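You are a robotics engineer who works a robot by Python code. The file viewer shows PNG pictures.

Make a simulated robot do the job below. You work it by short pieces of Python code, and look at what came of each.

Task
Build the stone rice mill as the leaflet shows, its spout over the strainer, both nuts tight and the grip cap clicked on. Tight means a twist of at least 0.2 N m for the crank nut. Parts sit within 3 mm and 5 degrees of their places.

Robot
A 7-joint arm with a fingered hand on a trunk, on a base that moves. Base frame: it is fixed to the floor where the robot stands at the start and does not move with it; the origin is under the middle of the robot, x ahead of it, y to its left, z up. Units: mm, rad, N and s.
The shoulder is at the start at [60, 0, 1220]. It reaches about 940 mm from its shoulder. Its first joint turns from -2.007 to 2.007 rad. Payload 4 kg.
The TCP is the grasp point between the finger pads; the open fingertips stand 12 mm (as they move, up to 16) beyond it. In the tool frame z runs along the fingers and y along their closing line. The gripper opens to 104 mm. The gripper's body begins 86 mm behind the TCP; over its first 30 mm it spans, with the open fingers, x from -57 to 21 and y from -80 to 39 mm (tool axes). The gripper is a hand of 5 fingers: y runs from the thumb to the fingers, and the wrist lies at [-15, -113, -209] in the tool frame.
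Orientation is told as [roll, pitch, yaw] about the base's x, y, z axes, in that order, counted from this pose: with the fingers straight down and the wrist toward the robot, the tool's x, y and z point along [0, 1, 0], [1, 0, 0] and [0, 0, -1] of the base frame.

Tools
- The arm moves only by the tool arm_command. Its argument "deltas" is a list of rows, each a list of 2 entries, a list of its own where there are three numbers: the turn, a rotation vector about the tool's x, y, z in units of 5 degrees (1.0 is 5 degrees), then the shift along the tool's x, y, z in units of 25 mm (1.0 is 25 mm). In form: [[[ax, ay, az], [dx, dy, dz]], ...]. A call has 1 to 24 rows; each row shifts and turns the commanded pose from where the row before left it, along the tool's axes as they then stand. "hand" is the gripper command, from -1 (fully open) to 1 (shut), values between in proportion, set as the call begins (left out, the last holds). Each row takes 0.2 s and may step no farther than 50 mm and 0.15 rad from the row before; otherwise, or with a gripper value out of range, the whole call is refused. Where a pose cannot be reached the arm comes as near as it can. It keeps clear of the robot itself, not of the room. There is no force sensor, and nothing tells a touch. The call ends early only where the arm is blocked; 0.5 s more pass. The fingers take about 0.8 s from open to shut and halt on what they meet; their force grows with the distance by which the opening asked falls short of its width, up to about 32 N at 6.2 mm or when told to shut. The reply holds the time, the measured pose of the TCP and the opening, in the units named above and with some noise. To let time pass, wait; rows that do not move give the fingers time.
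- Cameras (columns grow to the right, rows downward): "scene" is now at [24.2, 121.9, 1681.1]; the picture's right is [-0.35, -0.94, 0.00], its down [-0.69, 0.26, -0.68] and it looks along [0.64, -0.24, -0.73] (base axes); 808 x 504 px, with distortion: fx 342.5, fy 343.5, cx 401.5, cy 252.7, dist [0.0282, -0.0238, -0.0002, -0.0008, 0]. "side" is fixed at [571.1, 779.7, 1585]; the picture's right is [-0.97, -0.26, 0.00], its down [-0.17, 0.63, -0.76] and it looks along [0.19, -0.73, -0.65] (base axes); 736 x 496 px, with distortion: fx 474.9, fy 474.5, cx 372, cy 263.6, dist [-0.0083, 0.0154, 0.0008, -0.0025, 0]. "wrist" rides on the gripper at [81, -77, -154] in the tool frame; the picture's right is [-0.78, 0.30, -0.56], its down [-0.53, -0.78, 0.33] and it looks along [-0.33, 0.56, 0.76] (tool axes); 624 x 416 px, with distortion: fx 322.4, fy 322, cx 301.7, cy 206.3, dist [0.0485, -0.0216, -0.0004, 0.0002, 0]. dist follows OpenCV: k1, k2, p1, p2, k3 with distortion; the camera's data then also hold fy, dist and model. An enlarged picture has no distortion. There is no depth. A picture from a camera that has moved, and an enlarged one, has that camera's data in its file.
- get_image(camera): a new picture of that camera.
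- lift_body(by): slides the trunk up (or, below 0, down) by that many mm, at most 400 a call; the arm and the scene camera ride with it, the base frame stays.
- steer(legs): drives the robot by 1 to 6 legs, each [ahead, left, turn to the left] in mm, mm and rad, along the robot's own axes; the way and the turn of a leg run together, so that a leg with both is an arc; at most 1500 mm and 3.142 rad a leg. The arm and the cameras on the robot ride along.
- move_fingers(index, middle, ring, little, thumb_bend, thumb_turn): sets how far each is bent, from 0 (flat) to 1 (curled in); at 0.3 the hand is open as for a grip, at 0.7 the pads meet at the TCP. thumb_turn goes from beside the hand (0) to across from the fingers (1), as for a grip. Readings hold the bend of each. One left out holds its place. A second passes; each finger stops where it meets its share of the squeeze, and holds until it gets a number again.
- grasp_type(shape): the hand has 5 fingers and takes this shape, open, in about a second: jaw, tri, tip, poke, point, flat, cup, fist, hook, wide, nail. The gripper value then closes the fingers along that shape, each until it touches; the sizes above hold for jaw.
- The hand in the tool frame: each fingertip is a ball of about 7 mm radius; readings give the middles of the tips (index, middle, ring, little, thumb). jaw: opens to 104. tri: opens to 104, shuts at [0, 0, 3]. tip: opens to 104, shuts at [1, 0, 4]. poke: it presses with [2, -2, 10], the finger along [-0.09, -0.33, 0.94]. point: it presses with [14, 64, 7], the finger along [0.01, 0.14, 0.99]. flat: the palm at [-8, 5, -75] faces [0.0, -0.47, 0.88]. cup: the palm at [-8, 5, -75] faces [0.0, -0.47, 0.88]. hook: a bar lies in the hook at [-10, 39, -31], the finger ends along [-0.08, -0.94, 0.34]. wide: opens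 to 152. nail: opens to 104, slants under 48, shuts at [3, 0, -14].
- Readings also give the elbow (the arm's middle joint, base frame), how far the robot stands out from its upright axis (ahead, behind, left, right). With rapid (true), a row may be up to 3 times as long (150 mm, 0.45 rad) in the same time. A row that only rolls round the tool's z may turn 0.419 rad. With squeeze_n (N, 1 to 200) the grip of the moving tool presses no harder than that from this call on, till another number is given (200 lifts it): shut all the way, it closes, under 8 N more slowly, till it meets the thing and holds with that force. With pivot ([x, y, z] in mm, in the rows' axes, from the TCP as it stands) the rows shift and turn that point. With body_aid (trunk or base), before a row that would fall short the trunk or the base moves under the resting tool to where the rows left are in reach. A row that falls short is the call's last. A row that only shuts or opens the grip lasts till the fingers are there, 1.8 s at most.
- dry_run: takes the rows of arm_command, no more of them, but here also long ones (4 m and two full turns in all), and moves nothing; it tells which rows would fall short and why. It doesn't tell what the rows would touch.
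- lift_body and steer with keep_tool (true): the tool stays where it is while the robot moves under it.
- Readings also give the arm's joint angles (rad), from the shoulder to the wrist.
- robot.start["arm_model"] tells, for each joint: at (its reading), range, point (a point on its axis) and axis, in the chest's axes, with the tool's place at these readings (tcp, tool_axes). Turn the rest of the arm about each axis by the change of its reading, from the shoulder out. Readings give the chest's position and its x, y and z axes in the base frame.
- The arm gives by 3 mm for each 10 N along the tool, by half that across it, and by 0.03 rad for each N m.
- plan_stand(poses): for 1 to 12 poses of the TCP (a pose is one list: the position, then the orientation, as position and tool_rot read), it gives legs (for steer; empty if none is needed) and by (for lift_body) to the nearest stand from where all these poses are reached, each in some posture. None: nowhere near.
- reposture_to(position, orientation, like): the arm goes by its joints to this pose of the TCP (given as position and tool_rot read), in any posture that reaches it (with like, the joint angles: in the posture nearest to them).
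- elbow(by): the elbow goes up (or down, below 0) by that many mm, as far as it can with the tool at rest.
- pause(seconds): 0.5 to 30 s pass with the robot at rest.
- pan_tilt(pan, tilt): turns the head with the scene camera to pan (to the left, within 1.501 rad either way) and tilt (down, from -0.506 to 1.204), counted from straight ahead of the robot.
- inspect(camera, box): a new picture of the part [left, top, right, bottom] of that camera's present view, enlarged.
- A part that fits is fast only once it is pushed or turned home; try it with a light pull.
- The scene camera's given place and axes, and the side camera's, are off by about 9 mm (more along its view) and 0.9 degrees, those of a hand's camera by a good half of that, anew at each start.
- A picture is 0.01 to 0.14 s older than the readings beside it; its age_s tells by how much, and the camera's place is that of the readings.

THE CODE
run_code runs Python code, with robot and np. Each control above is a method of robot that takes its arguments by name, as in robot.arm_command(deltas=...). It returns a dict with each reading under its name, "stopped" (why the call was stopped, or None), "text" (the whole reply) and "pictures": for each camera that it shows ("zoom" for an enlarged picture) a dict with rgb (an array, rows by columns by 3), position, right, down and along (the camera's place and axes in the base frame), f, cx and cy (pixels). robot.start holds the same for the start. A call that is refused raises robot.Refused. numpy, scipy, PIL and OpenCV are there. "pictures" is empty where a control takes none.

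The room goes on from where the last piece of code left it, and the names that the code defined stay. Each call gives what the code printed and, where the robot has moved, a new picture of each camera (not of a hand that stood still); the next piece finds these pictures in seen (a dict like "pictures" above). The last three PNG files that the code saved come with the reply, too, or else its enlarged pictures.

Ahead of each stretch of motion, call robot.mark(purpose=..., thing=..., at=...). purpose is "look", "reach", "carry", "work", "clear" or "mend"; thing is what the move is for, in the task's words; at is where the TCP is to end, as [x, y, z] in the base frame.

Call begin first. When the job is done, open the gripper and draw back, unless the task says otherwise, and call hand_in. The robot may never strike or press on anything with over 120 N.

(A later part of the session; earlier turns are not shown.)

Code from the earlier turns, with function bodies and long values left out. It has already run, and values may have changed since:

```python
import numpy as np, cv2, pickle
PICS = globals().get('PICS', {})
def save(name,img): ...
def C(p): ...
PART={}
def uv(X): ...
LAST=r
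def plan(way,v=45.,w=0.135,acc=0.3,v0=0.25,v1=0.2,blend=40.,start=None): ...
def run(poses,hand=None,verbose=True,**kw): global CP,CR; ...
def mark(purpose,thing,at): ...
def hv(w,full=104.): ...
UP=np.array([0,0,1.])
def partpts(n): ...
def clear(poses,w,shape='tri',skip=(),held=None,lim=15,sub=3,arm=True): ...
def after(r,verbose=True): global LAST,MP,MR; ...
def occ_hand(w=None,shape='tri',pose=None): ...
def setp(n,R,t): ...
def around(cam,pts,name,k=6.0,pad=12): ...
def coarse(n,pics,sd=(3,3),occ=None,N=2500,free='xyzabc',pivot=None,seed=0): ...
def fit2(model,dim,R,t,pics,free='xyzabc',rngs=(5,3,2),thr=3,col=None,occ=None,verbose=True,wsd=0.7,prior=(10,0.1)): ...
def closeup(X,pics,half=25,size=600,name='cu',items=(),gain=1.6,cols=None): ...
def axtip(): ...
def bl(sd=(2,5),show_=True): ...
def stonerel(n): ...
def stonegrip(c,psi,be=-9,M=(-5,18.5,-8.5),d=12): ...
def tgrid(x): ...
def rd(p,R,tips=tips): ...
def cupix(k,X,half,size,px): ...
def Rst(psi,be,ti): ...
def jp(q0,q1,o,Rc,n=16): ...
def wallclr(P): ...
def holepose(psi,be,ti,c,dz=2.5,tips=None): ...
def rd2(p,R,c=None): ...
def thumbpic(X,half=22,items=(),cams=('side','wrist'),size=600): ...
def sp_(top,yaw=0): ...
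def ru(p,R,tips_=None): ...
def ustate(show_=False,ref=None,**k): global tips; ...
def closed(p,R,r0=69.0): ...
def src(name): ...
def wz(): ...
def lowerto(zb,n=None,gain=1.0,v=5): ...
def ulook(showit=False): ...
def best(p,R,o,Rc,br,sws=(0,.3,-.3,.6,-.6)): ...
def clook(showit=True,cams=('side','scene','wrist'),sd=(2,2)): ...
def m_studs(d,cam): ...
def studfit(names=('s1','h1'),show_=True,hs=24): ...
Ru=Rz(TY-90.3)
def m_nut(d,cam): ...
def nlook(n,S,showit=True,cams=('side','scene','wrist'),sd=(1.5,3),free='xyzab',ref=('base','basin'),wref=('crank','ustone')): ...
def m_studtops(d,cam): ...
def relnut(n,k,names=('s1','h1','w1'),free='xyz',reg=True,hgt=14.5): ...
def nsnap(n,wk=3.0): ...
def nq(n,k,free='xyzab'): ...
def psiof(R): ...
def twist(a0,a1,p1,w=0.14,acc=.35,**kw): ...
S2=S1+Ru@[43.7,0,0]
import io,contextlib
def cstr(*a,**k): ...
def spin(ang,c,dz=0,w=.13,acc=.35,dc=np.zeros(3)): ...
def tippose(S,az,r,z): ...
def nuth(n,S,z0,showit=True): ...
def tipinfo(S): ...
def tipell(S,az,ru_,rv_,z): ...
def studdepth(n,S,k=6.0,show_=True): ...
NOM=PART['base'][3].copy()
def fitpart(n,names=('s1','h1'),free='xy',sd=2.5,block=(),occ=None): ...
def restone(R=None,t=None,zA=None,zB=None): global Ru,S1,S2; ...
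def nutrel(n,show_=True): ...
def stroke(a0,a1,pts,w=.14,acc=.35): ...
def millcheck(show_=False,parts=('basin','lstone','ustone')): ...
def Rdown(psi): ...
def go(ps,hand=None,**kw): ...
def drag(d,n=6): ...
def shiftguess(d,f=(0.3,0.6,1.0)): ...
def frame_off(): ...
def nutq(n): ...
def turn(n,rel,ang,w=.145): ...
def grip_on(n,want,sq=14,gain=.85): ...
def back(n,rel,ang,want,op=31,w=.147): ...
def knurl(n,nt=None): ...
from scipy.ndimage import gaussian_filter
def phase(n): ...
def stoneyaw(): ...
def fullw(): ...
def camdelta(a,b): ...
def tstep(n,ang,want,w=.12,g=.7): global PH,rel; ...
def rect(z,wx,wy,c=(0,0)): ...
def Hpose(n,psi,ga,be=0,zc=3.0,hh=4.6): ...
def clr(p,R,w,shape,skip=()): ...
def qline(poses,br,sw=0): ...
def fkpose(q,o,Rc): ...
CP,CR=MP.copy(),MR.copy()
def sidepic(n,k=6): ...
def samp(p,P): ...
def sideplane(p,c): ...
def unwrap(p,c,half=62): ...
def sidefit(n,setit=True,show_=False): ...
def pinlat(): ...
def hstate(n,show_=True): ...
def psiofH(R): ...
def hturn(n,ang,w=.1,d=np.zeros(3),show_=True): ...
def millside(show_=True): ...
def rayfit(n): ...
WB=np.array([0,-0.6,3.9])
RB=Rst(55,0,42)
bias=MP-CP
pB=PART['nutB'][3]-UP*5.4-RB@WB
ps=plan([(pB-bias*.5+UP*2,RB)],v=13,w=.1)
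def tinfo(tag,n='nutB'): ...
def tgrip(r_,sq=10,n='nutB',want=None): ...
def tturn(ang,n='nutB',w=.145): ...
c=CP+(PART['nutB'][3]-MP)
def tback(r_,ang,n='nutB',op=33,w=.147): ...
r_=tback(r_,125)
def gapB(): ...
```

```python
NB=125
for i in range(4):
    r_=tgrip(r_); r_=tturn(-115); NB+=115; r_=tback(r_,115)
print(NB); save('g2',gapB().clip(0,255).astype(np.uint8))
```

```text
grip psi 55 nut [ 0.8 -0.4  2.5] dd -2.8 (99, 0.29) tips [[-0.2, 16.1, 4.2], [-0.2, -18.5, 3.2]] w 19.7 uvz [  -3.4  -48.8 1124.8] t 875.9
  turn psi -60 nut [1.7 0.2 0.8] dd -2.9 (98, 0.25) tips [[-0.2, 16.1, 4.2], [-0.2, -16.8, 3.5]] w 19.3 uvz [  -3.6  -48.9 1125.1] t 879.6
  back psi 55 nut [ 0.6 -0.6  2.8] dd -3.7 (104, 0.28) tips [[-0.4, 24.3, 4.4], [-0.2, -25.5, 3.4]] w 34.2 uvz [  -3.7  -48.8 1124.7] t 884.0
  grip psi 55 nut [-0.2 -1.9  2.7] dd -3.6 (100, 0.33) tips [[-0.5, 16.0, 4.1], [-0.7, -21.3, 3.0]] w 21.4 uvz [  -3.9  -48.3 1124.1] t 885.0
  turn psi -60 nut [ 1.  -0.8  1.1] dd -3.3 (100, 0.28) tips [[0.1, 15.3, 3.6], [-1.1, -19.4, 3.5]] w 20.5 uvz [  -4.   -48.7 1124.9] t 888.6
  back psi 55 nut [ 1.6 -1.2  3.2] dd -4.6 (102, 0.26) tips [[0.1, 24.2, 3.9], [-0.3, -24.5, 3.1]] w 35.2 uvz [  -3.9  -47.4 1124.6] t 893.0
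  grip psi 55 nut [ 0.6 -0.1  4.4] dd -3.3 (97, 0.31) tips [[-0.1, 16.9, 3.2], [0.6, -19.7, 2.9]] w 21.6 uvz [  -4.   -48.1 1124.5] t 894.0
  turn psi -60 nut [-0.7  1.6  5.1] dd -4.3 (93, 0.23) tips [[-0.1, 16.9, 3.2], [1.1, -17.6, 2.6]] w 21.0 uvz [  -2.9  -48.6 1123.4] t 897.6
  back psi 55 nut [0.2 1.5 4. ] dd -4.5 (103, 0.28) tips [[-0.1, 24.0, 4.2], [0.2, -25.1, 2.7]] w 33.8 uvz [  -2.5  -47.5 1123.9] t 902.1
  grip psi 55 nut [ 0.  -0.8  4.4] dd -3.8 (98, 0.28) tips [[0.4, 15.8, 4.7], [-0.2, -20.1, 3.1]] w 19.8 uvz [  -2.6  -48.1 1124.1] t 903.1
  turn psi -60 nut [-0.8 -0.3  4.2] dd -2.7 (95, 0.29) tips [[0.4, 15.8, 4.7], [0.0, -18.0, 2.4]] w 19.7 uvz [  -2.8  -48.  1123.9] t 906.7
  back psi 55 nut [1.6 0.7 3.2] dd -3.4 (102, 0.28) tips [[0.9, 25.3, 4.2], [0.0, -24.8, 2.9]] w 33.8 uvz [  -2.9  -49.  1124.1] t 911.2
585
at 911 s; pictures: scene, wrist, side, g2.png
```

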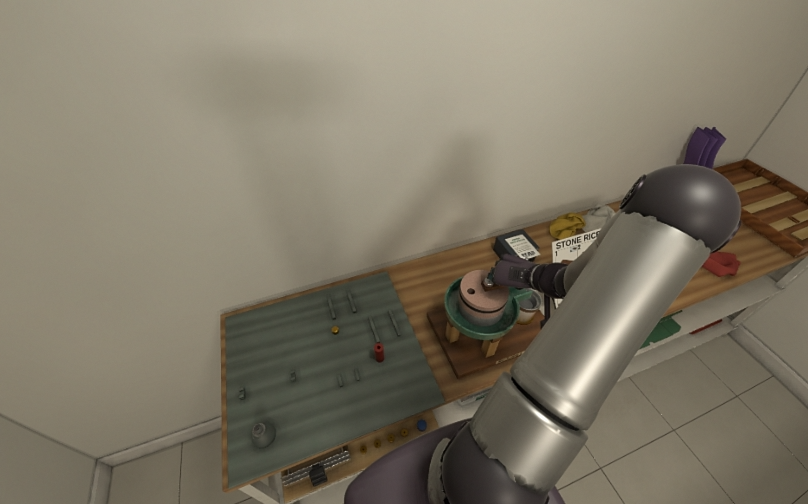

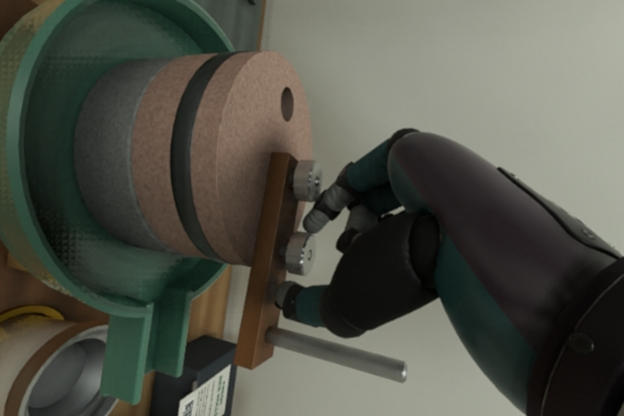

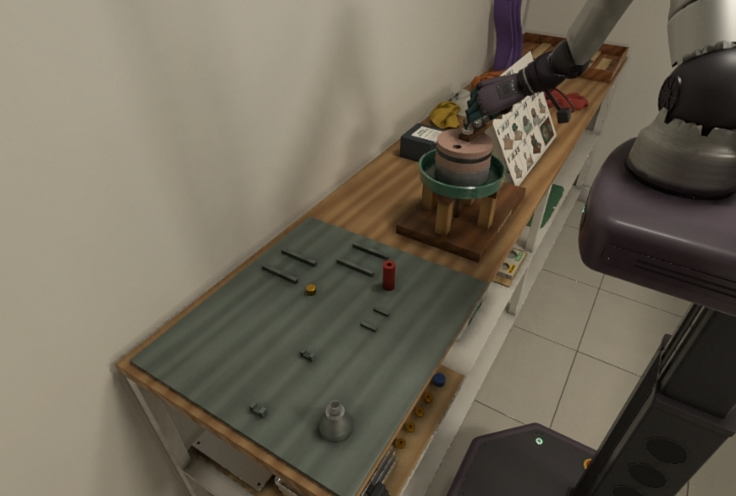

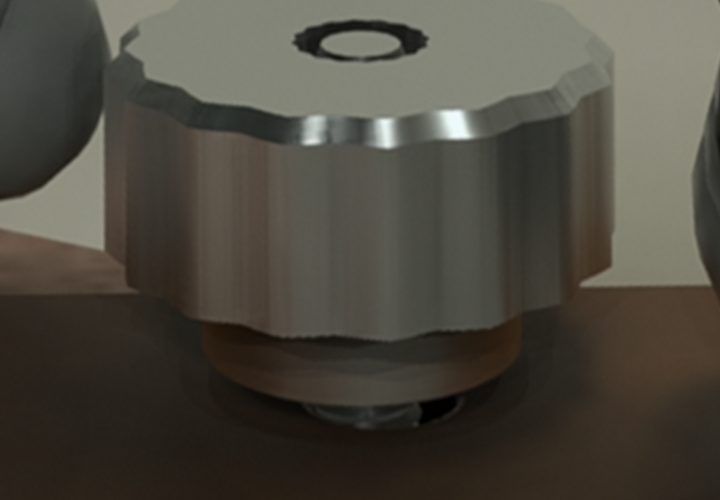

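```python
for i in range(5):
    r_=tgrip(r_); r_=tturn(-115); NB+=115; r_=tback(r_,115)
print(NB); save('g3',gapB().clip(0,255).astype(np.uint8))
def studonly(n):
    t=PART[n][3].copy(); b=io.StringIO()
    with contextlib.redirect_stdout(b): dz=studdepth(n,None,show_=False)
    ph=phase(n); setp(n,np.eye(3),t); return round(float(dz),2),b.getvalue().split('score ')[1][:4],float(ph[0]),float(ph[1])
print(studonly('nutB'))
```

```text
grip psi 55 nut [ 0.3 -0.8  4.1] dd -3.5 (98, 0.26) tips [[0.2, 15.9, 4.3], [0.0, -18.6, 3.4]] w 18.1 uvz [  -2.7  -48.3 1124.2] t 912.2
  turn psi -60 nut [-0.5  0.3  3.2] dd -2.4 (94, 0.33) tips [[-0.1, 16.8, 3.7], [0.6, -17.3, 2.8]] w 18.5 uvz [  -2.9  -47.8 1123. ] t 915.8
  back psi 55 nut [0.9 1.  3.5] dd -4.2 (103, 0.28) tips [[-0.8, 23.7, 5.0], [0.4, -25.1, 4.7]] w 31.3 uvz [  -2.8  -46.6 1122.9] t 920.4
  grip psi 55 nut [-0.  -0.5  3.1] dd -3.5 (98, 0.23) tips [[0.6, 15.8, 4.2], [-0.1, -19.0, 3.5]] w 18.5 uvz [  -2.5  -47.9 1124.3] t 922.1
  turn psi -60 nut [0.6 0.6 3.6] dd -1.3 (90, 0.3) tips [[0.7, 17.4, 4.0], [1.5, -17.2, 2.5]] w 19.3 uvz [  -1.9  -48.7 1124.9] t 925.7
  back psi 55 nut [ 1.5 -1.5  5.4] dd -4.5 (102, 0.33) tips [[-0.7, 25.4, 4.6], [0.8, -23.9, 2.5]] w 34.2 uvz [  -2.2  -47.8 1123.6] t 930.1
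  grip psi 55 nut [-0.3 -0.7  2.9] dd -3.0 (99, 0.25) tips [[0.1, 15.5, 4.4], [-0.1, -20.5, 2.7]] w 20.1 uvz [  -2.5  -47.  1122.2] t 931.8
  turn psi -60 nut [ 0.2 -1.1  1.3] dd -1.3 (92, 0.32) tips [[0.1, 15.5, 4.4], [0.6, -18.6, 2.4]] w 19.9 uvz [  -1.9  -47.9 1123.3] t 935.5
  back psi 55 nut [ 0.5 -0.1  3.4] dd -4.8 (98, 0.34) tips [[-0.6, 24.9, 4.0], [0.3, -25.2, 2.8]] w 33.7 uvz [  -2.4  -48.7 1122.2] t 940.0
  grip psi 55 nut [-0.  -0.1  3.3] dd -3.4 (94, 0.3) tips [[0.2, 16.2, 3.8], [0.3, -19.7, 3.4]] w 19.5 uvz [  -2.4  -48.6 1122.2] t 941.5
  turn psi -60 nut [-1.   1.7  4.6] dd -4.5 (97, 0.27) tips [[0.2, 16.9, 4.3], [-0.2, -16.8, 1.8]] w 19.8 uvz [  -3.   -48.2 1122. ] t 945.2
  back psi 55 nut [0.6 1.3 4.4] dd -4.0 (99, 0.28) tips [[-1.1, 24.7, 3.9], [-0.1, -25.5, 2.5]] w 34.7 uvz [  -2.6  -48.1 1123.4] t 949.7
  grip psi 56 nut [ 0.  -0.9  3.4] dd -3.0 (96, 0.26) tips [[-0.1, 15.1, 3.8], [0.3, -18.4, 2.5]] w 21.1 uvz [  -2.6  -48.5 1123.3] t 950.8
  turn psi -60 nut [-0.4  0.6  3.9] dd -2.6 (94, 0.39) tips [[1.3, 16.4, 4.6], [0.2, -18.0, 2.3]] w 18.8 uvz [  -2.2  -48.6 1122.6] t 954.4
  back psi 55 nut [1.4 1.5 3.9] dd -3.6 (100, 0.3) tips [[-0.2, 24.1, 3.7], [1.1, -25.3, 2.8]] w 34.3 uvz [  -2.2  -47.1 1122.2] t 958.9
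1160
(-0.8, '0.67', 21.25, 2.5299999713897705)
at 959 s; pictures: scene, wrist, side, g3.png
```

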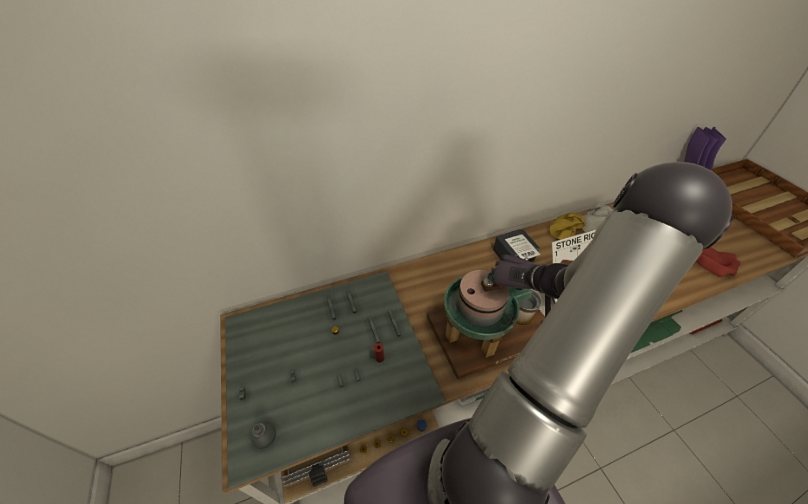

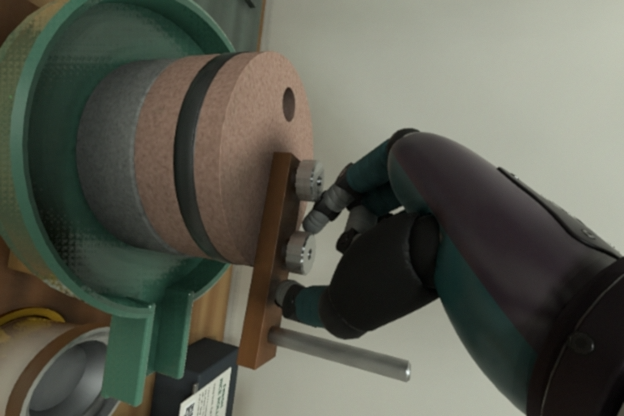

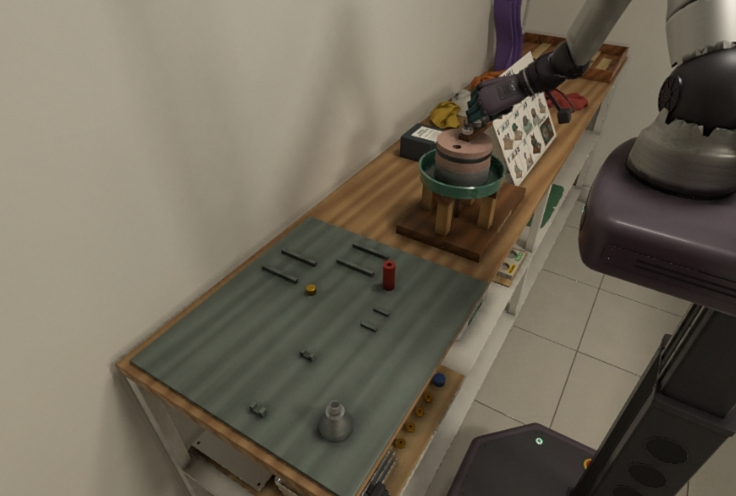

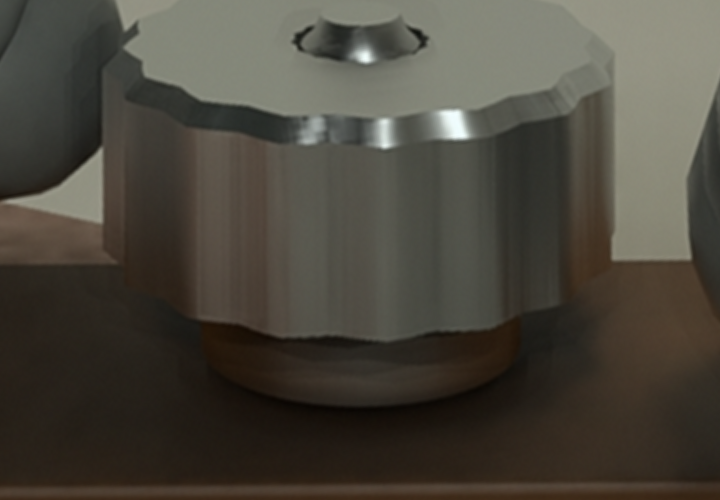

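```python
exec(src('studdepth').replace('def studdepth','def studdepth2').replace('np.arange(-2.5,5.5,0.05)','np.arange(0.8,3.0,0.02)'))
def studonly(n):
    t=PART[n][3].copy(); b=io.StringIO()
    with contextlib.redirect_stdout(b): dz=studdepth2(n,None,show_=False)
    ph=phase(n); setp(n,np.eye(3),t); return round(float(dz),2),b.getvalue().split('score ')[1][:4],float(ph[0]),round(float(ph[1]),2)
print(studonly('nutB'),studonly('nutA'))
r_=tgrip(r_); r_=tturn(-115); print(studonly('nutB')); NB+=115; r_=tback(r_,115)
print(studonly('nutB'),studonly('nutA'),stoneyaw())
```

```text
(1.4, '0.45', 21.25, 2.46) (1.18, '0.49', 0.5, 1.83)
  grip psi 55 nut [-0.1 -1.1  3.8] dd -2.5 (99, 0.26) tips [[0.5, 14.9, 4.4], [-0.3, -20.0, 2.8]] w 20.6 uvz [  -2.3  -47.6 1122. ] t 959.9
  turn psi -59 nut [-0.7 -0.   3.2] dd -1.9 (98, 0.42) tips [[0.5, 16.2, 4.4], [-0.1, -18.1, 2.0]] w 19.8 uvz [  -2.5  -47.9 1122.9] t 963.5
(0.8, '0.38', 3.75, 2.59)
  back psi 55 nut [1.6 1.1 3.6] dd -5.5 (103, 0.32) tips [[-0.2, 23.3, 3.4], [0.0, -24.9, 2.9]] w 34.3 uvz [  -3.   -48.4 1121.4] t 967.9
(0.8, '0.53', 3.5, 2.44) (1.22, '0.48', 0.75, 1.93) (-91.2, 47.5, array([-1.5,  3. ]))
at 968 s; pictures: scene, wrist, side, 5631_zoom.png, 5632_zoom.png, 5633_zoom.png
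```

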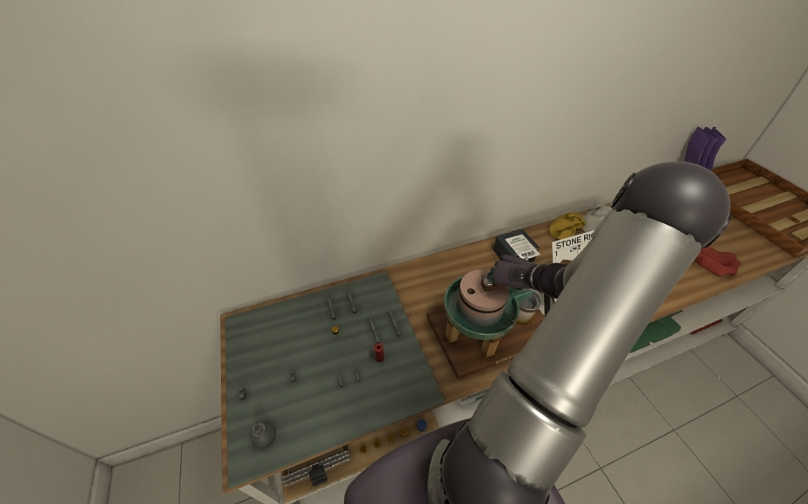

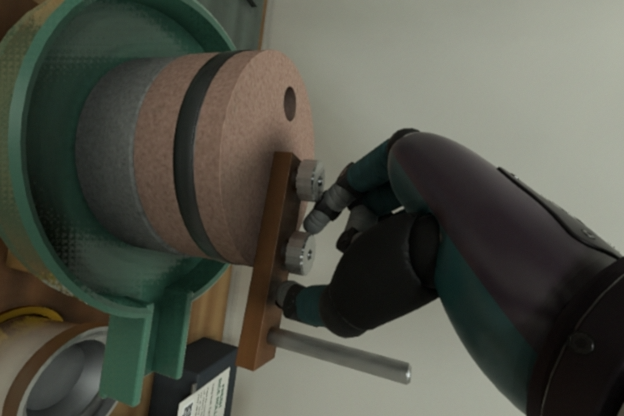

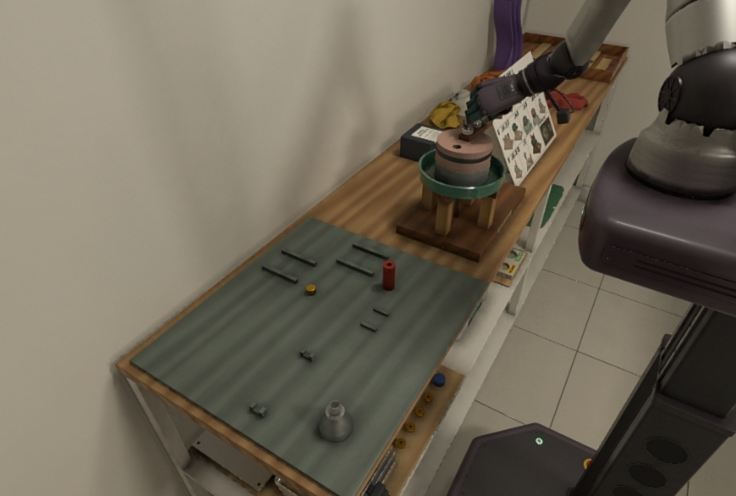

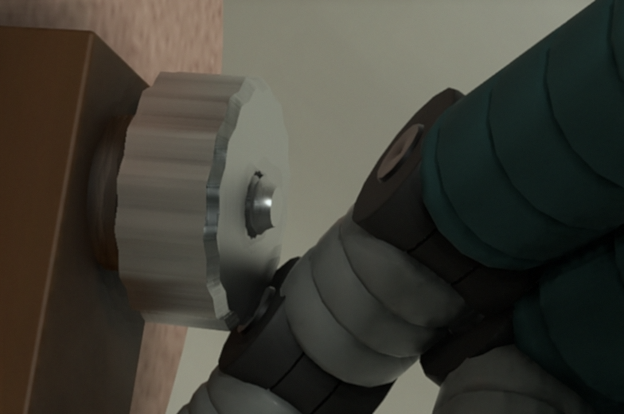

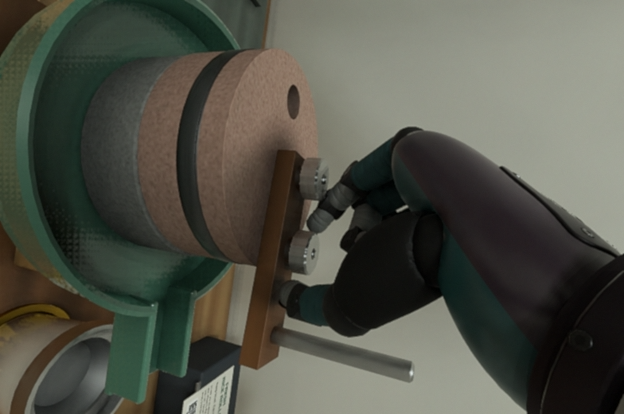

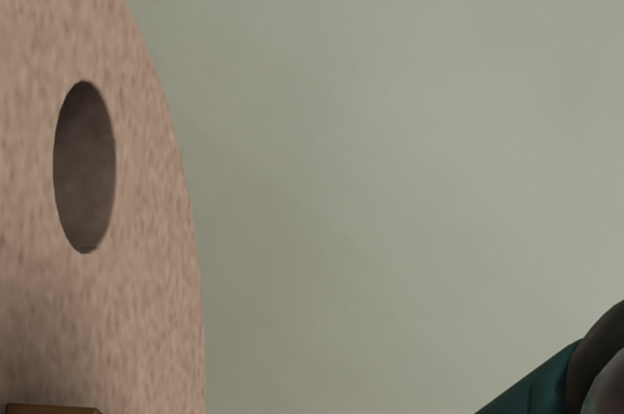

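```python
def fphase(n):
    t=PART[n][3].copy(); around('wrist',partpts(n),'wn',6,pad=14); PICS['wn'].pop('extra',None)
    with contextlib.redirect_stdout(io.StringIO()):
        coarse(n,['wn'],(1.5,0.01),None,free='xy'); _,R,t2=fit2(*PART[n],['wn'],'xy',rngs=(3,2,2),wsd=.01)
    setp(n,np.eye(3),t2)
    # the top face's own outline, with a wider search along the line of sight
    p=C('wn'); f=t2-np.array(p['position']); f[2]=0; f/=np.linalg.norm(f); best_=(0,)
    for s in(-1.2,-.6,0,.6,1.2):
        setp(n,np.eye(3),t2+f*s); ph=phase(n)
        if ph[1]>best_[0]: best_=(ph[1],ph[0])
    setp(n,np.eye(3),t); return float(best_[1]),round(float(best_[0]),2)
def phase(n):
    I=knurl(n); G=np.sqrt((gaussian_filter(I,(1.2,1,0),order=(1,0,0),mode=('nearest','wrap','nearest'))**2).sum(-1)); G=np.minimum(G,3.0)
    th=np.radians(np.arange(0,360,.5)); phs=np.arange(0,22.5,.25); g=np.arange(-.4,.41,.1)
    x=((np.degrees(th)[None]-phs[:,None])/22.5)%1; r0=11.05+0.72*np.abs(2*x-1)
    r=r0[:,None,None,:]+g[None,:,None,None]*np.cos(th)+g[None,None,:,None]*np.sin(th)
    s=G[np.round((r-10)/.05).astype(int),np.arange(720)].mean(-1); i=np.unravel_index(s.argmax(),s.shape)
    return phs[i[0]],round(float(s.max()),2)
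def both():
    setp('nutA',np.eye(3),np.r_[(PART['nutB'][3]-Ru@[43.7,0,0])[:2],1122.1]); a=fphase('nutA'); b=fphase('nutB'); print('     phases A',a,'B',b,'B-A %.2f'%((b[0]-a[0])%22.5),'psi %.1f'%psiofH(MR)); return a[0],b[0]
both(); r_=tgrip(r_); both(); r_=tturn(-80); both()
```

```text
phases A (0.75, 1.85) B (3.5, 2.46) B-A 2.75 psi 55.4
  grip psi 56 nut [ 0.5 -0.8  3.8] dd -3.7 (98, 0.33) tips [[0.3, 15.8, 4.2], [-0.3, -19.4, 2.8]] w 20.9 uvz [  -2.6  -47.4 1122.4] t 969.0
     phases A (0.0, 1.79) B (3.5, 2.73) B-A 3.50 psi 55.6
  turn psi -25 nut [0.4 0.5 2.7] dd 3.2 (90, 0.47) tips [[1.4, 17.1, 3.9], [0.6, -17.5, 2.6]] w 19.3 uvz [  -3.3  -47.7 1123. ] t 972.0
     phases A (0.75, 2.67) B (19.25, 2.33) B-A 18.50 psi -24.5
at 972 s; pictures: scene, wrist, side, 5661_zoom.png, 5662_zoom.png, 5663_zoom.png
```

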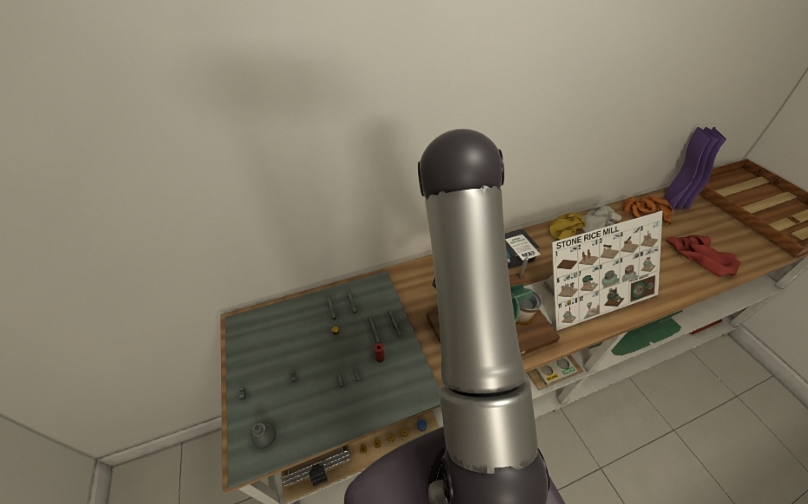

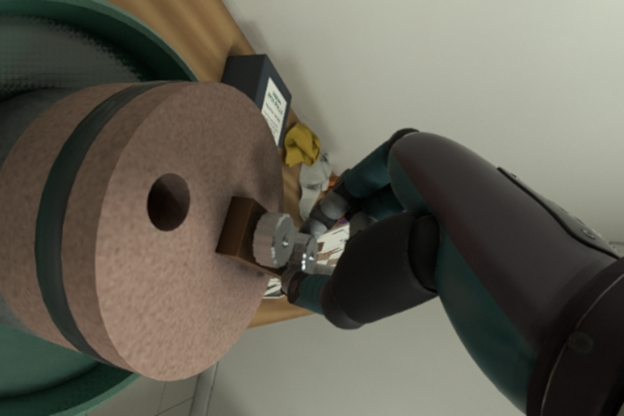

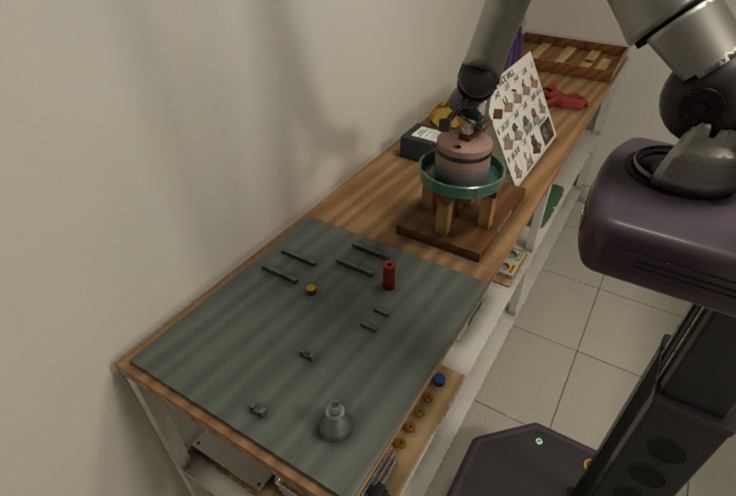

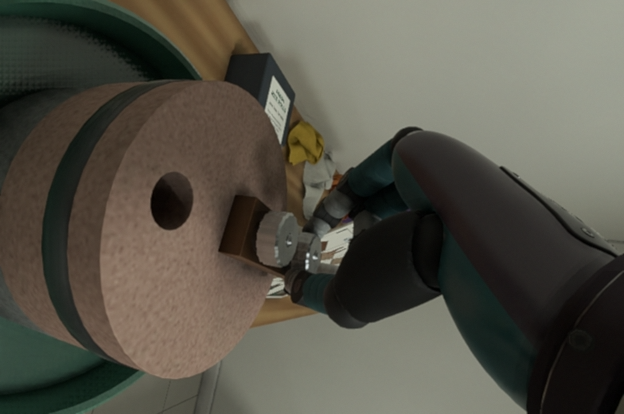

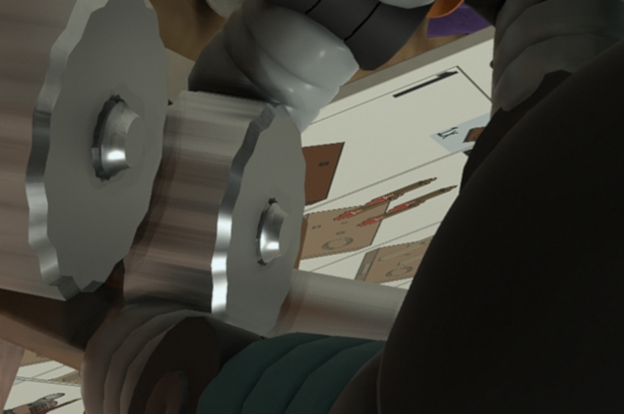

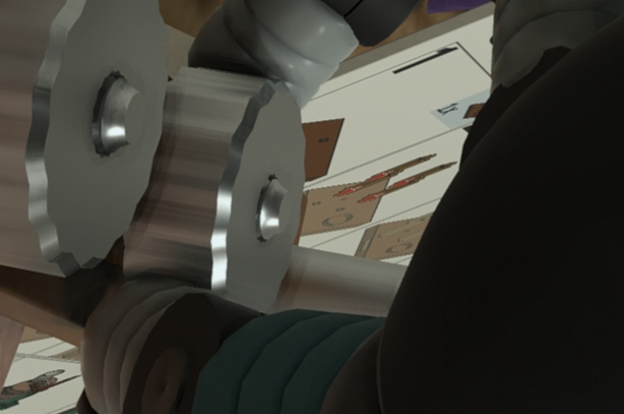

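```python
PB=19.25
def bstep(ang,n='nutB',w=.12,d=np.zeros(3)):
    global PB,r_
    p0=psiofH(MR); c=CP+(PART[n][3]-MP); go(spin(ang,c,0,w=w,dc=d),verbose=False); r_=tinfo('step',n); a,b=both()
    dh=psiofH(MR)-p0; dn=(b-PB-dh/2+11.25)%22.5-11.25+dh/2; PB=b; print('     hand %.1f nut %.1f'%(dh,dn)); return dh,dn
for i in range(3):
    dh,dn=bstep(-11)
    if dn>dh+4 or LAST['gripper_width']<15: break
```

```text
step psi -36 nut [0.2 0.7 2.6] dd 2.1 (91, 0.51) tips [[1.4, 17.1, 3.9], [0.6, -17.5, 2.6]] w 19.7 uvz [  -2.6  -47.7 1122.8] t 973.2
     phases A (0.75, 2.75) B (9.0, 2.4) B-A 8.25 psi -35.6
     hand -11.0 nut -10.2
  step psi -46 nut [-0.1  1.   3.7] dd -2.2 (86, 0.38) tips [[1.4, 17.1, 3.9], [0.7, -16.6, 3.3]] w 19.2 uvz [  -2.7  -47.3 1121.8] t 974.4
     phases A (0.75, 2.81) B (21.0, 2.4) B-A 20.25 psi -46.4
     hand -10.8 nut -10.5
  step psi -57 nut [-0.2  0.6  2.9] dd -2.4 (91, 0.34) tips [[1.4, 17.1, 3.9], [0.5, -17.1, 2.8]] w 19.2 uvz [  -2.6  -47.7 1122.6] t 975.4
     phases A (1.25, 2.51) B (10.25, 2.21) B-A 9.00 psi -57.2
     hand -10.8 nut -10.8
at 975 s; pictures: scene, wrist, side, 5698_zoom.png, 5699_zoom.png, 5700_zoom.png
```

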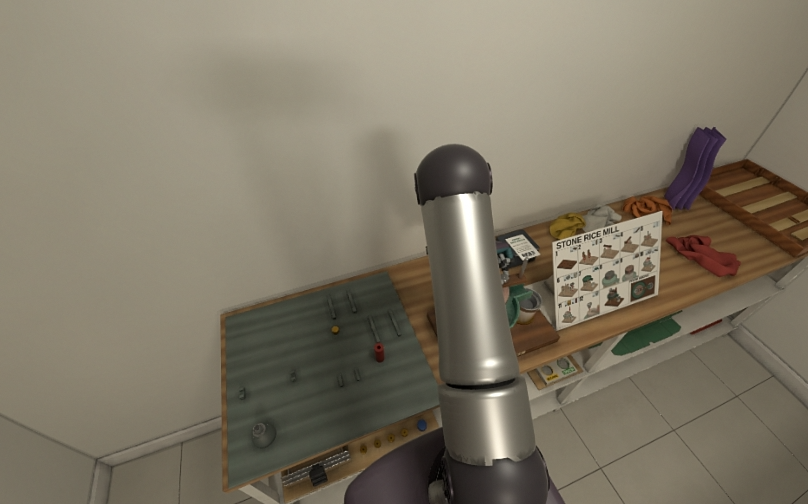

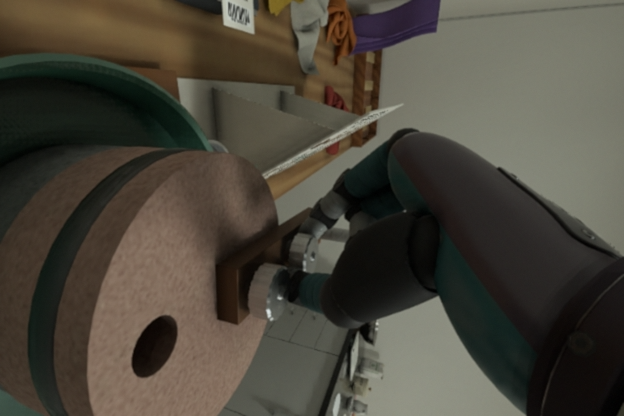

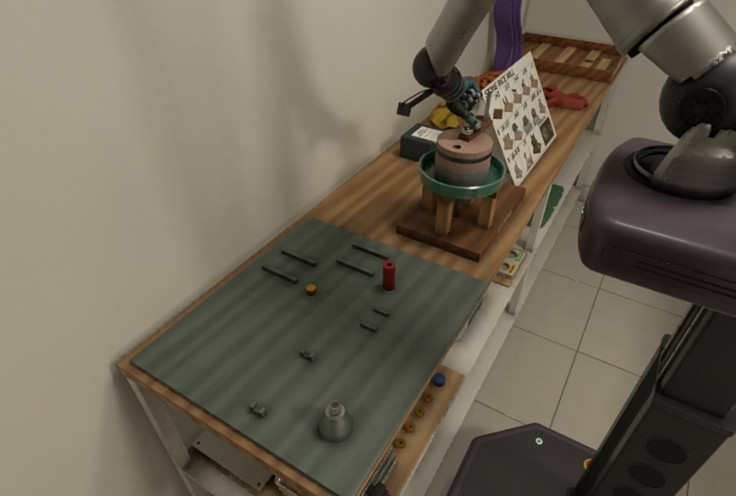

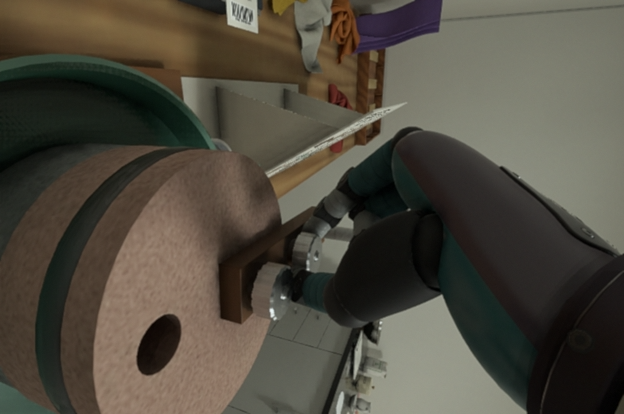

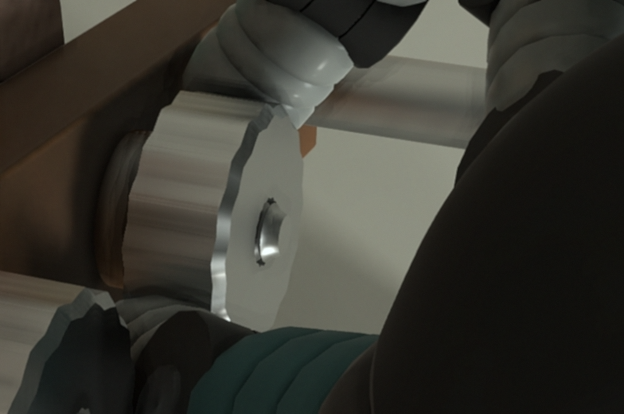

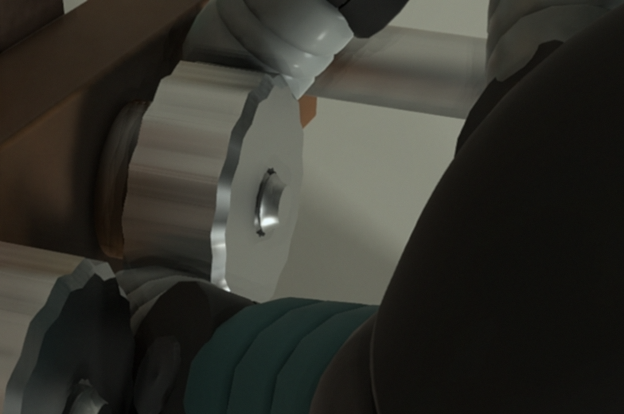

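```python
r_=tback(r_,105); r_=tgrip(r_); PB=both()[1]
for i in range(6):
    dh,dn=bstep(-11)
    if (i>0 and dn>dh+4) or LAST['gripper_width']<15: break
```

```text
back psi 48 nut [ 0.6 -1.5  3.3] dd -5.4 (92, 0.35) tips [[1.2, 23.8, 4.0], [0.4, -25.4, 3.2]] w 35.2 uvz [  -3.1  -47.7 1121.1] t 979.7
  grip psi 48 nut [-0.  -0.7  4.7] dd -4.6 (93, 0.39) tips [[0.4, 16.6, 3.7], [0.1, -21.1, 2.8]] w 21.8 uvz [  -3.3  -47.9 1120.7] t 980.8
     phases A (2.0, 1.69) B (9.5, 2.04) B-A 7.50 psi 47.6
  step psi 37 nut [ 1.  -1.4  3.1] dd -2.8 (95, 0.42) tips [[0.3, 15.4, 4.3], [-0.2, -18.7, 3.3]] w 20.2 uvz [  -3.1  -48.  1121.3] t 982.0
     phases A (2.25, 1.84) B (1.0, 2.65) B-A 21.25 psi 36.7
     hand -10.9 nut -8.5
  step psi 25 nut [ 0.9 -1.3  3.3] dd -2.7 (95, 0.31) tips [[0.3, 15.4, 4.3], [-0.2, -18.7, 3.3]] w 20.4 uvz [  -2.8  -47.9 1121.9] t 983.3
     phases A (1.25, 2.3) B (12.0, 2.56) B-A 10.75 psi 25.5
     hand -11.3 nut -11.5
  step psi 15 nut [ 0.3 -1.1  3.7] dd -3.1 (94, 0.36) tips [[0.3, 15.4, 4.3], [-0.2, -18.7, 3.3]] w 20.4 uvz [  -3.1  -48.1 1121.9] t 984.4
     phases A (1.5, 2.97) B (2.0, 2.51) B-A 0.50 psi 14.7
     hand -10.7 nut -10.0
  step psi 4 nut [ 0.5 -0.6  4.1] dd -2.5 (88, 0.34) tips [[-0.5, 15.6, 3.8], [-0.8, -17.3, 3.3]] w 18.7 uvz [  -2.2  -47.5 1121.4] t 985.5
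     phases A (0.75, 2.79) B (12.0, 2.16) B-A 11.25 psi 3.7
     hand -11.0 nut -12.5
  step psi -7 nut [ 0.2 -0.4  4.2] dd -3.7 (95, 0.42) tips [[-0.5, 15.6, 3.8], [-0.8, -17.3, 3.3]] w 18.3 uvz [  -1.8  -47.2 1121.2] t 994.6
     phases A (1.0, 2.77) B (0.75, 2.51) B-A 22.25 psi -7.2
     hand -10.9 nut -11.2
  step psi -18 nut [ 0.3 -0.4  4.2] dd 0.6 (90, 0.31) tips [[-0.5, 15.6, 3.8], [-0.8, -17.3, 3.3]] w 18.2 uvz [  -1.9  -47.1 1120.8] t 995.7
     phases A (1.75, 2.25) B (12.5, 2.5) B-A 10.75 psi -18.4
     hand -11.2 nut -10.7
at 996 s; pictures: scene, wrist, side, 5788_zoom.png, 5789_zoom.png, 5790_zoom.png
```

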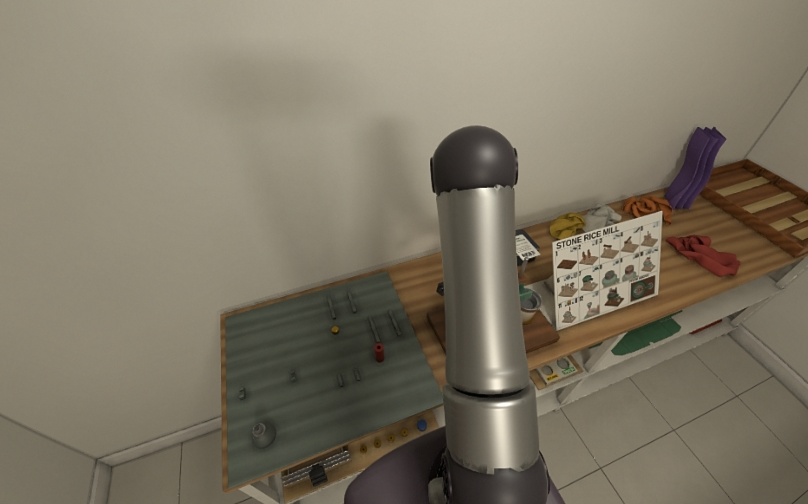

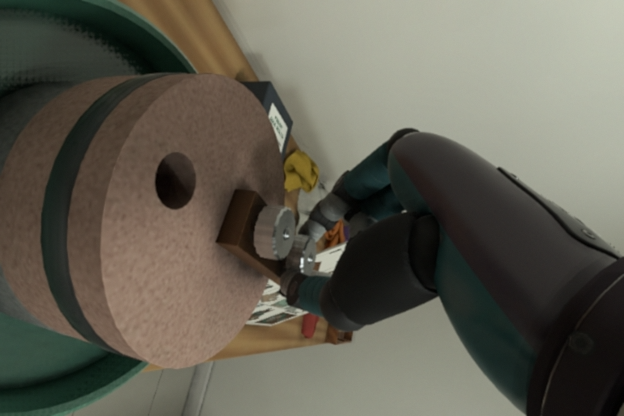

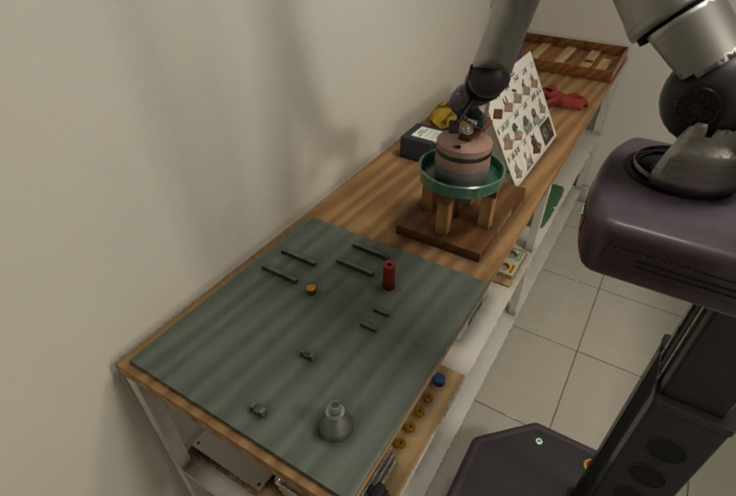

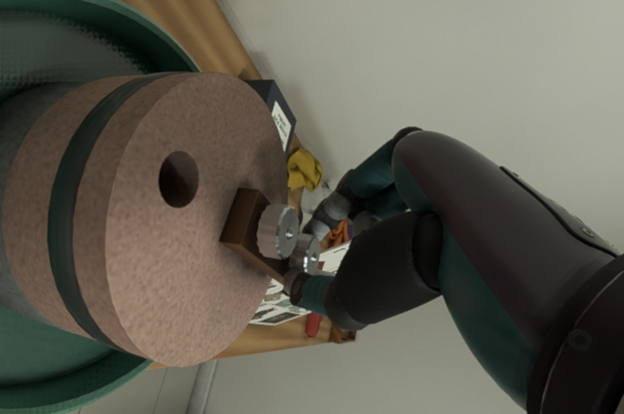

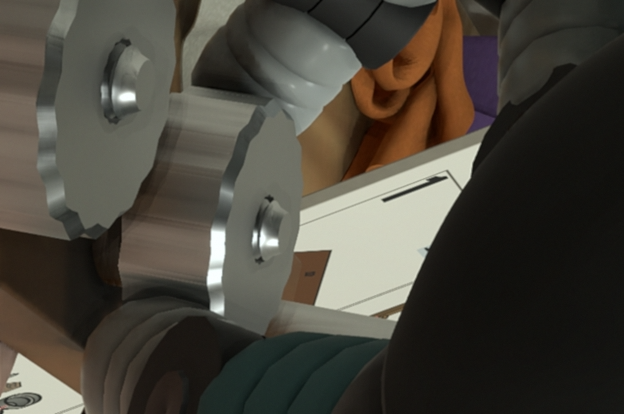

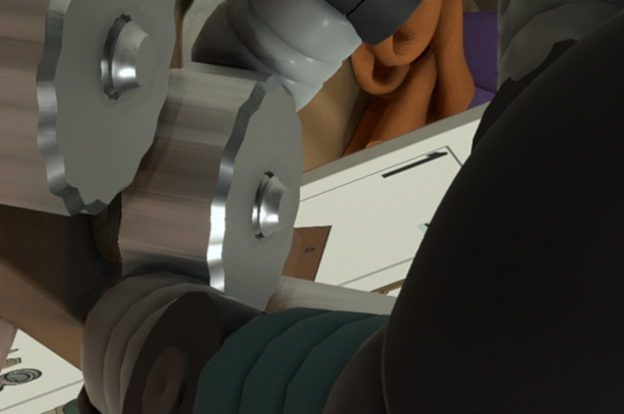

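```python
def studpic(n):
    t=PART[n][3].copy(); p=sidepic(n); f=t-np.array(p['position']); el=np.degrees(np.arctan2(-f[2],np.hypot(*f[:2]))); f[2]=0; f/=np.linalg.norm(f); e=np.cross(f,UP)
    xs=np.arange(-6,6,.02); zs=np.arange(5,-4,-.02); I=samp(p,t+xs[None,:,None]*e+zs[:,None,None]*UP); print(n,'elev %.1f'%el)
    return (I*1.5).clip(0,255).astype(np.uint8)
rayfit('nutA'); save('st1',np.hstack([studpic('nutA'),studpic('nutB')]))
```

```text
nutA elev 22.5
nutB elev 17.7
at 996 s; pictures: st1.png
```

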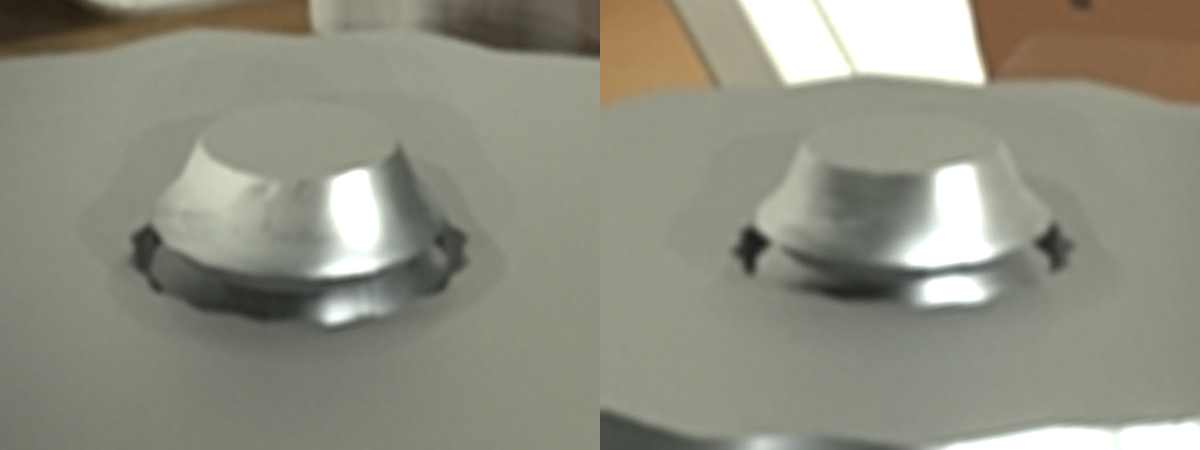

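```python
for i in range(4):
    dh,dn=bstep(-10.5)
    if dn>dh+4 or LAST['gripper_width']<15: break
```

```text
step psi -29 nut [ 0.1 -0.2  4.5] dd -0.9 (91, 0.37) tips [[-0.5, 15.6, 3.8], [-0.8, -17.3, 3.3]] w 18.2 uvz [  -1.3  -47.5 1122. ] t 997.0
     phases A (1.5, 2.82) B (3.0, 2.57) B-A 1.50 psi -28.8
     hand -10.5 nut -9.5
  step psi -39 nut [-0.2 -0.6  3.7] dd 0.4 (93, 0.38) tips [[-0.5, 15.6, 3.8], [-0.2, -18.7, 3.6]] w 18.2 uvz [  -2.5  -47.  1121.2] t 998.1
     phases A (1.5, 2.51) B (17.0, 2.49) B-A 15.50 psi -39.4
     hand -10.5 nut -8.5
  step psi -50 nut [-0.6 -0.3  4.6] dd -2.5 (98, 0.42) tips [[0.5, 15.5, 3.0], [-1.0, -19.5, 2.9]] w 18.1 uvz [  -2.2  -47.3 1121.7] t 999.2
     phases A (1.5, 2.85) B (9.25, 2.38) B-A 7.75 psi -49.9
     hand -10.5 nut -7.8
  step psi -60 nut [-1.  -1.2  4.8] dd -2.0 (89, 0.32) tips [[0.4, 16.3, 4.6], [1.2, -18.4, 2.2]] w 20.8 uvz [  -2.2  -47.2 1121.7] t 1001.0
     phases A (1.5, 2.32) B (3.25, 2.39) B-A 1.75 psi -60.4
     hand -10.5 nut -6.0
at 1001 s; pictures: scene, wrist, side, 5846_zoom.png, 5847_zoom.png, 5848_zoom.png
```

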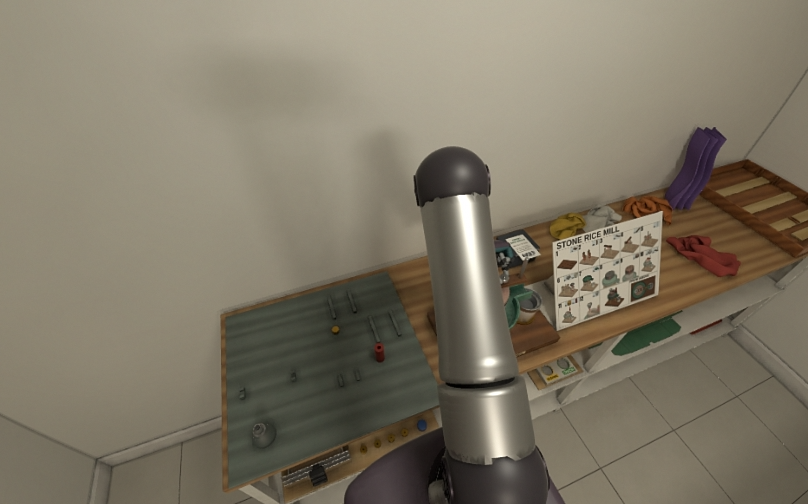

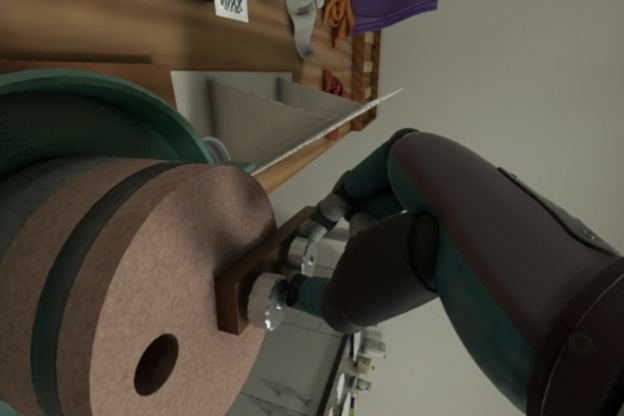

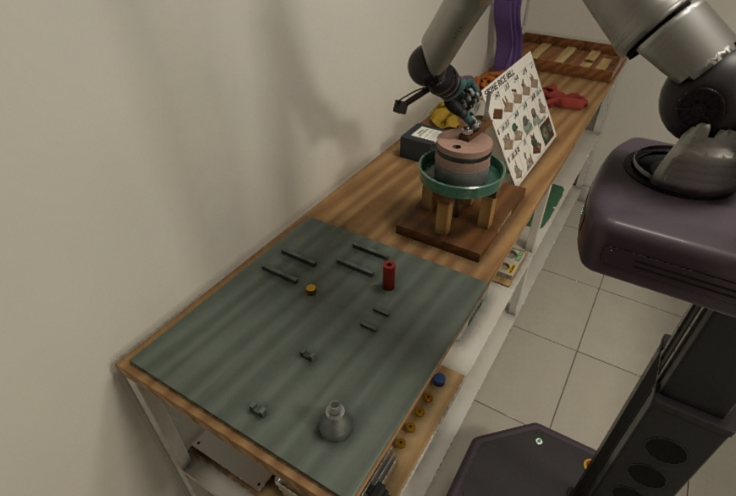

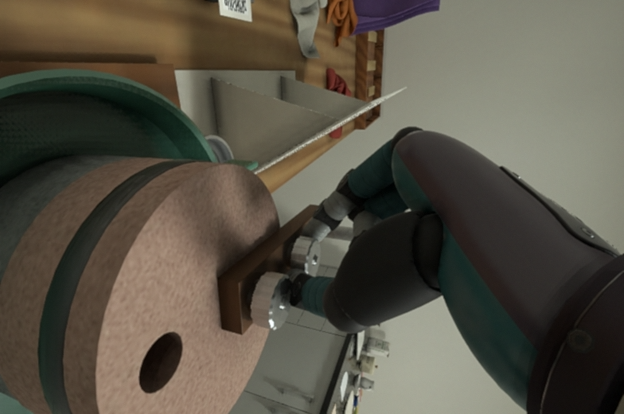

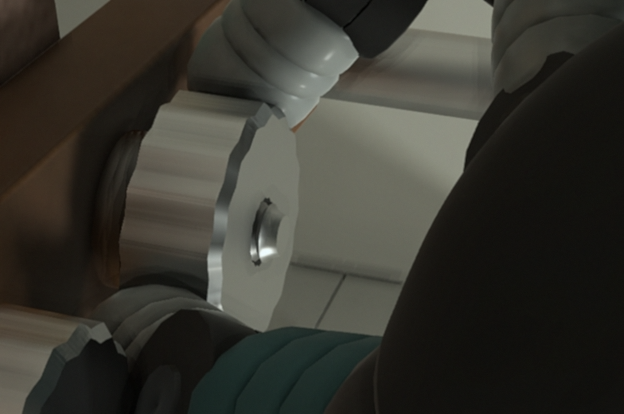

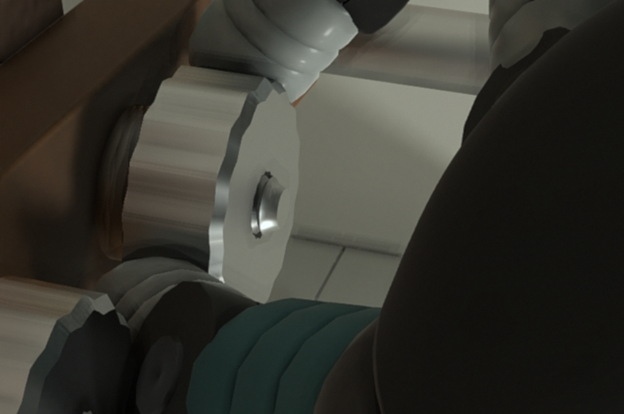

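```python
A1=fullw(); run([(CP,CR)],hand=hv(33,102),verbose=False); A2=fullw(); print(camdelta(A1,A2)); r_=tinfo('open'); both()
c=CP+(PART['nutB'][3]-MP); ps=spin(85,c,0,w=.147); sh=(r_-WB)*.7
go([(p+R@sh*min(1,(i+1)/4),R) for i,(p,R) in enumerate(ps)],verbose=False); r_=tinfo('back'); both()
r_=tgrip(r_,sq=16); PB=both()[1]
```

```text
(array([0.01, 0.2 , 0.06]), array([ 0.19, -2.29,  1.08]), 0.93, 9000)
  open psi -60 nut [-0.  -2.8  4.7] dd -3.1 (102, 0.34) tips [[-0.1, 23.8, 4.0], [-1.0, -28.6, 2.9]] w 35.8 uvz [  -2.5  -47.2 1122.1] t 1002.5
     phases A (1.0, 2.36) B (3.0, 2.81) B-A 2.00 psi -60.4
  back psi 24 nut [-0.7 -0.8  4.9] dd -3.6 (100, 0.36) tips [[-0.1, 23.8, 4.0], [0.3, -25.0, 3.0]] w 34.2 uvz [  -2.8  -47.3 1121.4] t 1006.3
     phases A (1.25, 2.69) B (3.75, 2.71) B-A 2.50 psi 24.5
  grip psi 24 nut [-0.6 -2.   3.8] dd -1.9 (97, 0.35) tips [[0.1, 15.9, 3.9], [-0.2, -20.2, 2.8]] w 19.8 uvz [  -3.3  -48.  1121.6] t 1007.3
     phases A (1.5, 2.44) B (3.25, 2.72) B-A 1.75 psi 24.4
at 1007 s; pictures: scene, wrist, side, 5883_zoom.png, 5884_zoom.png, 5885_zoom.png
```

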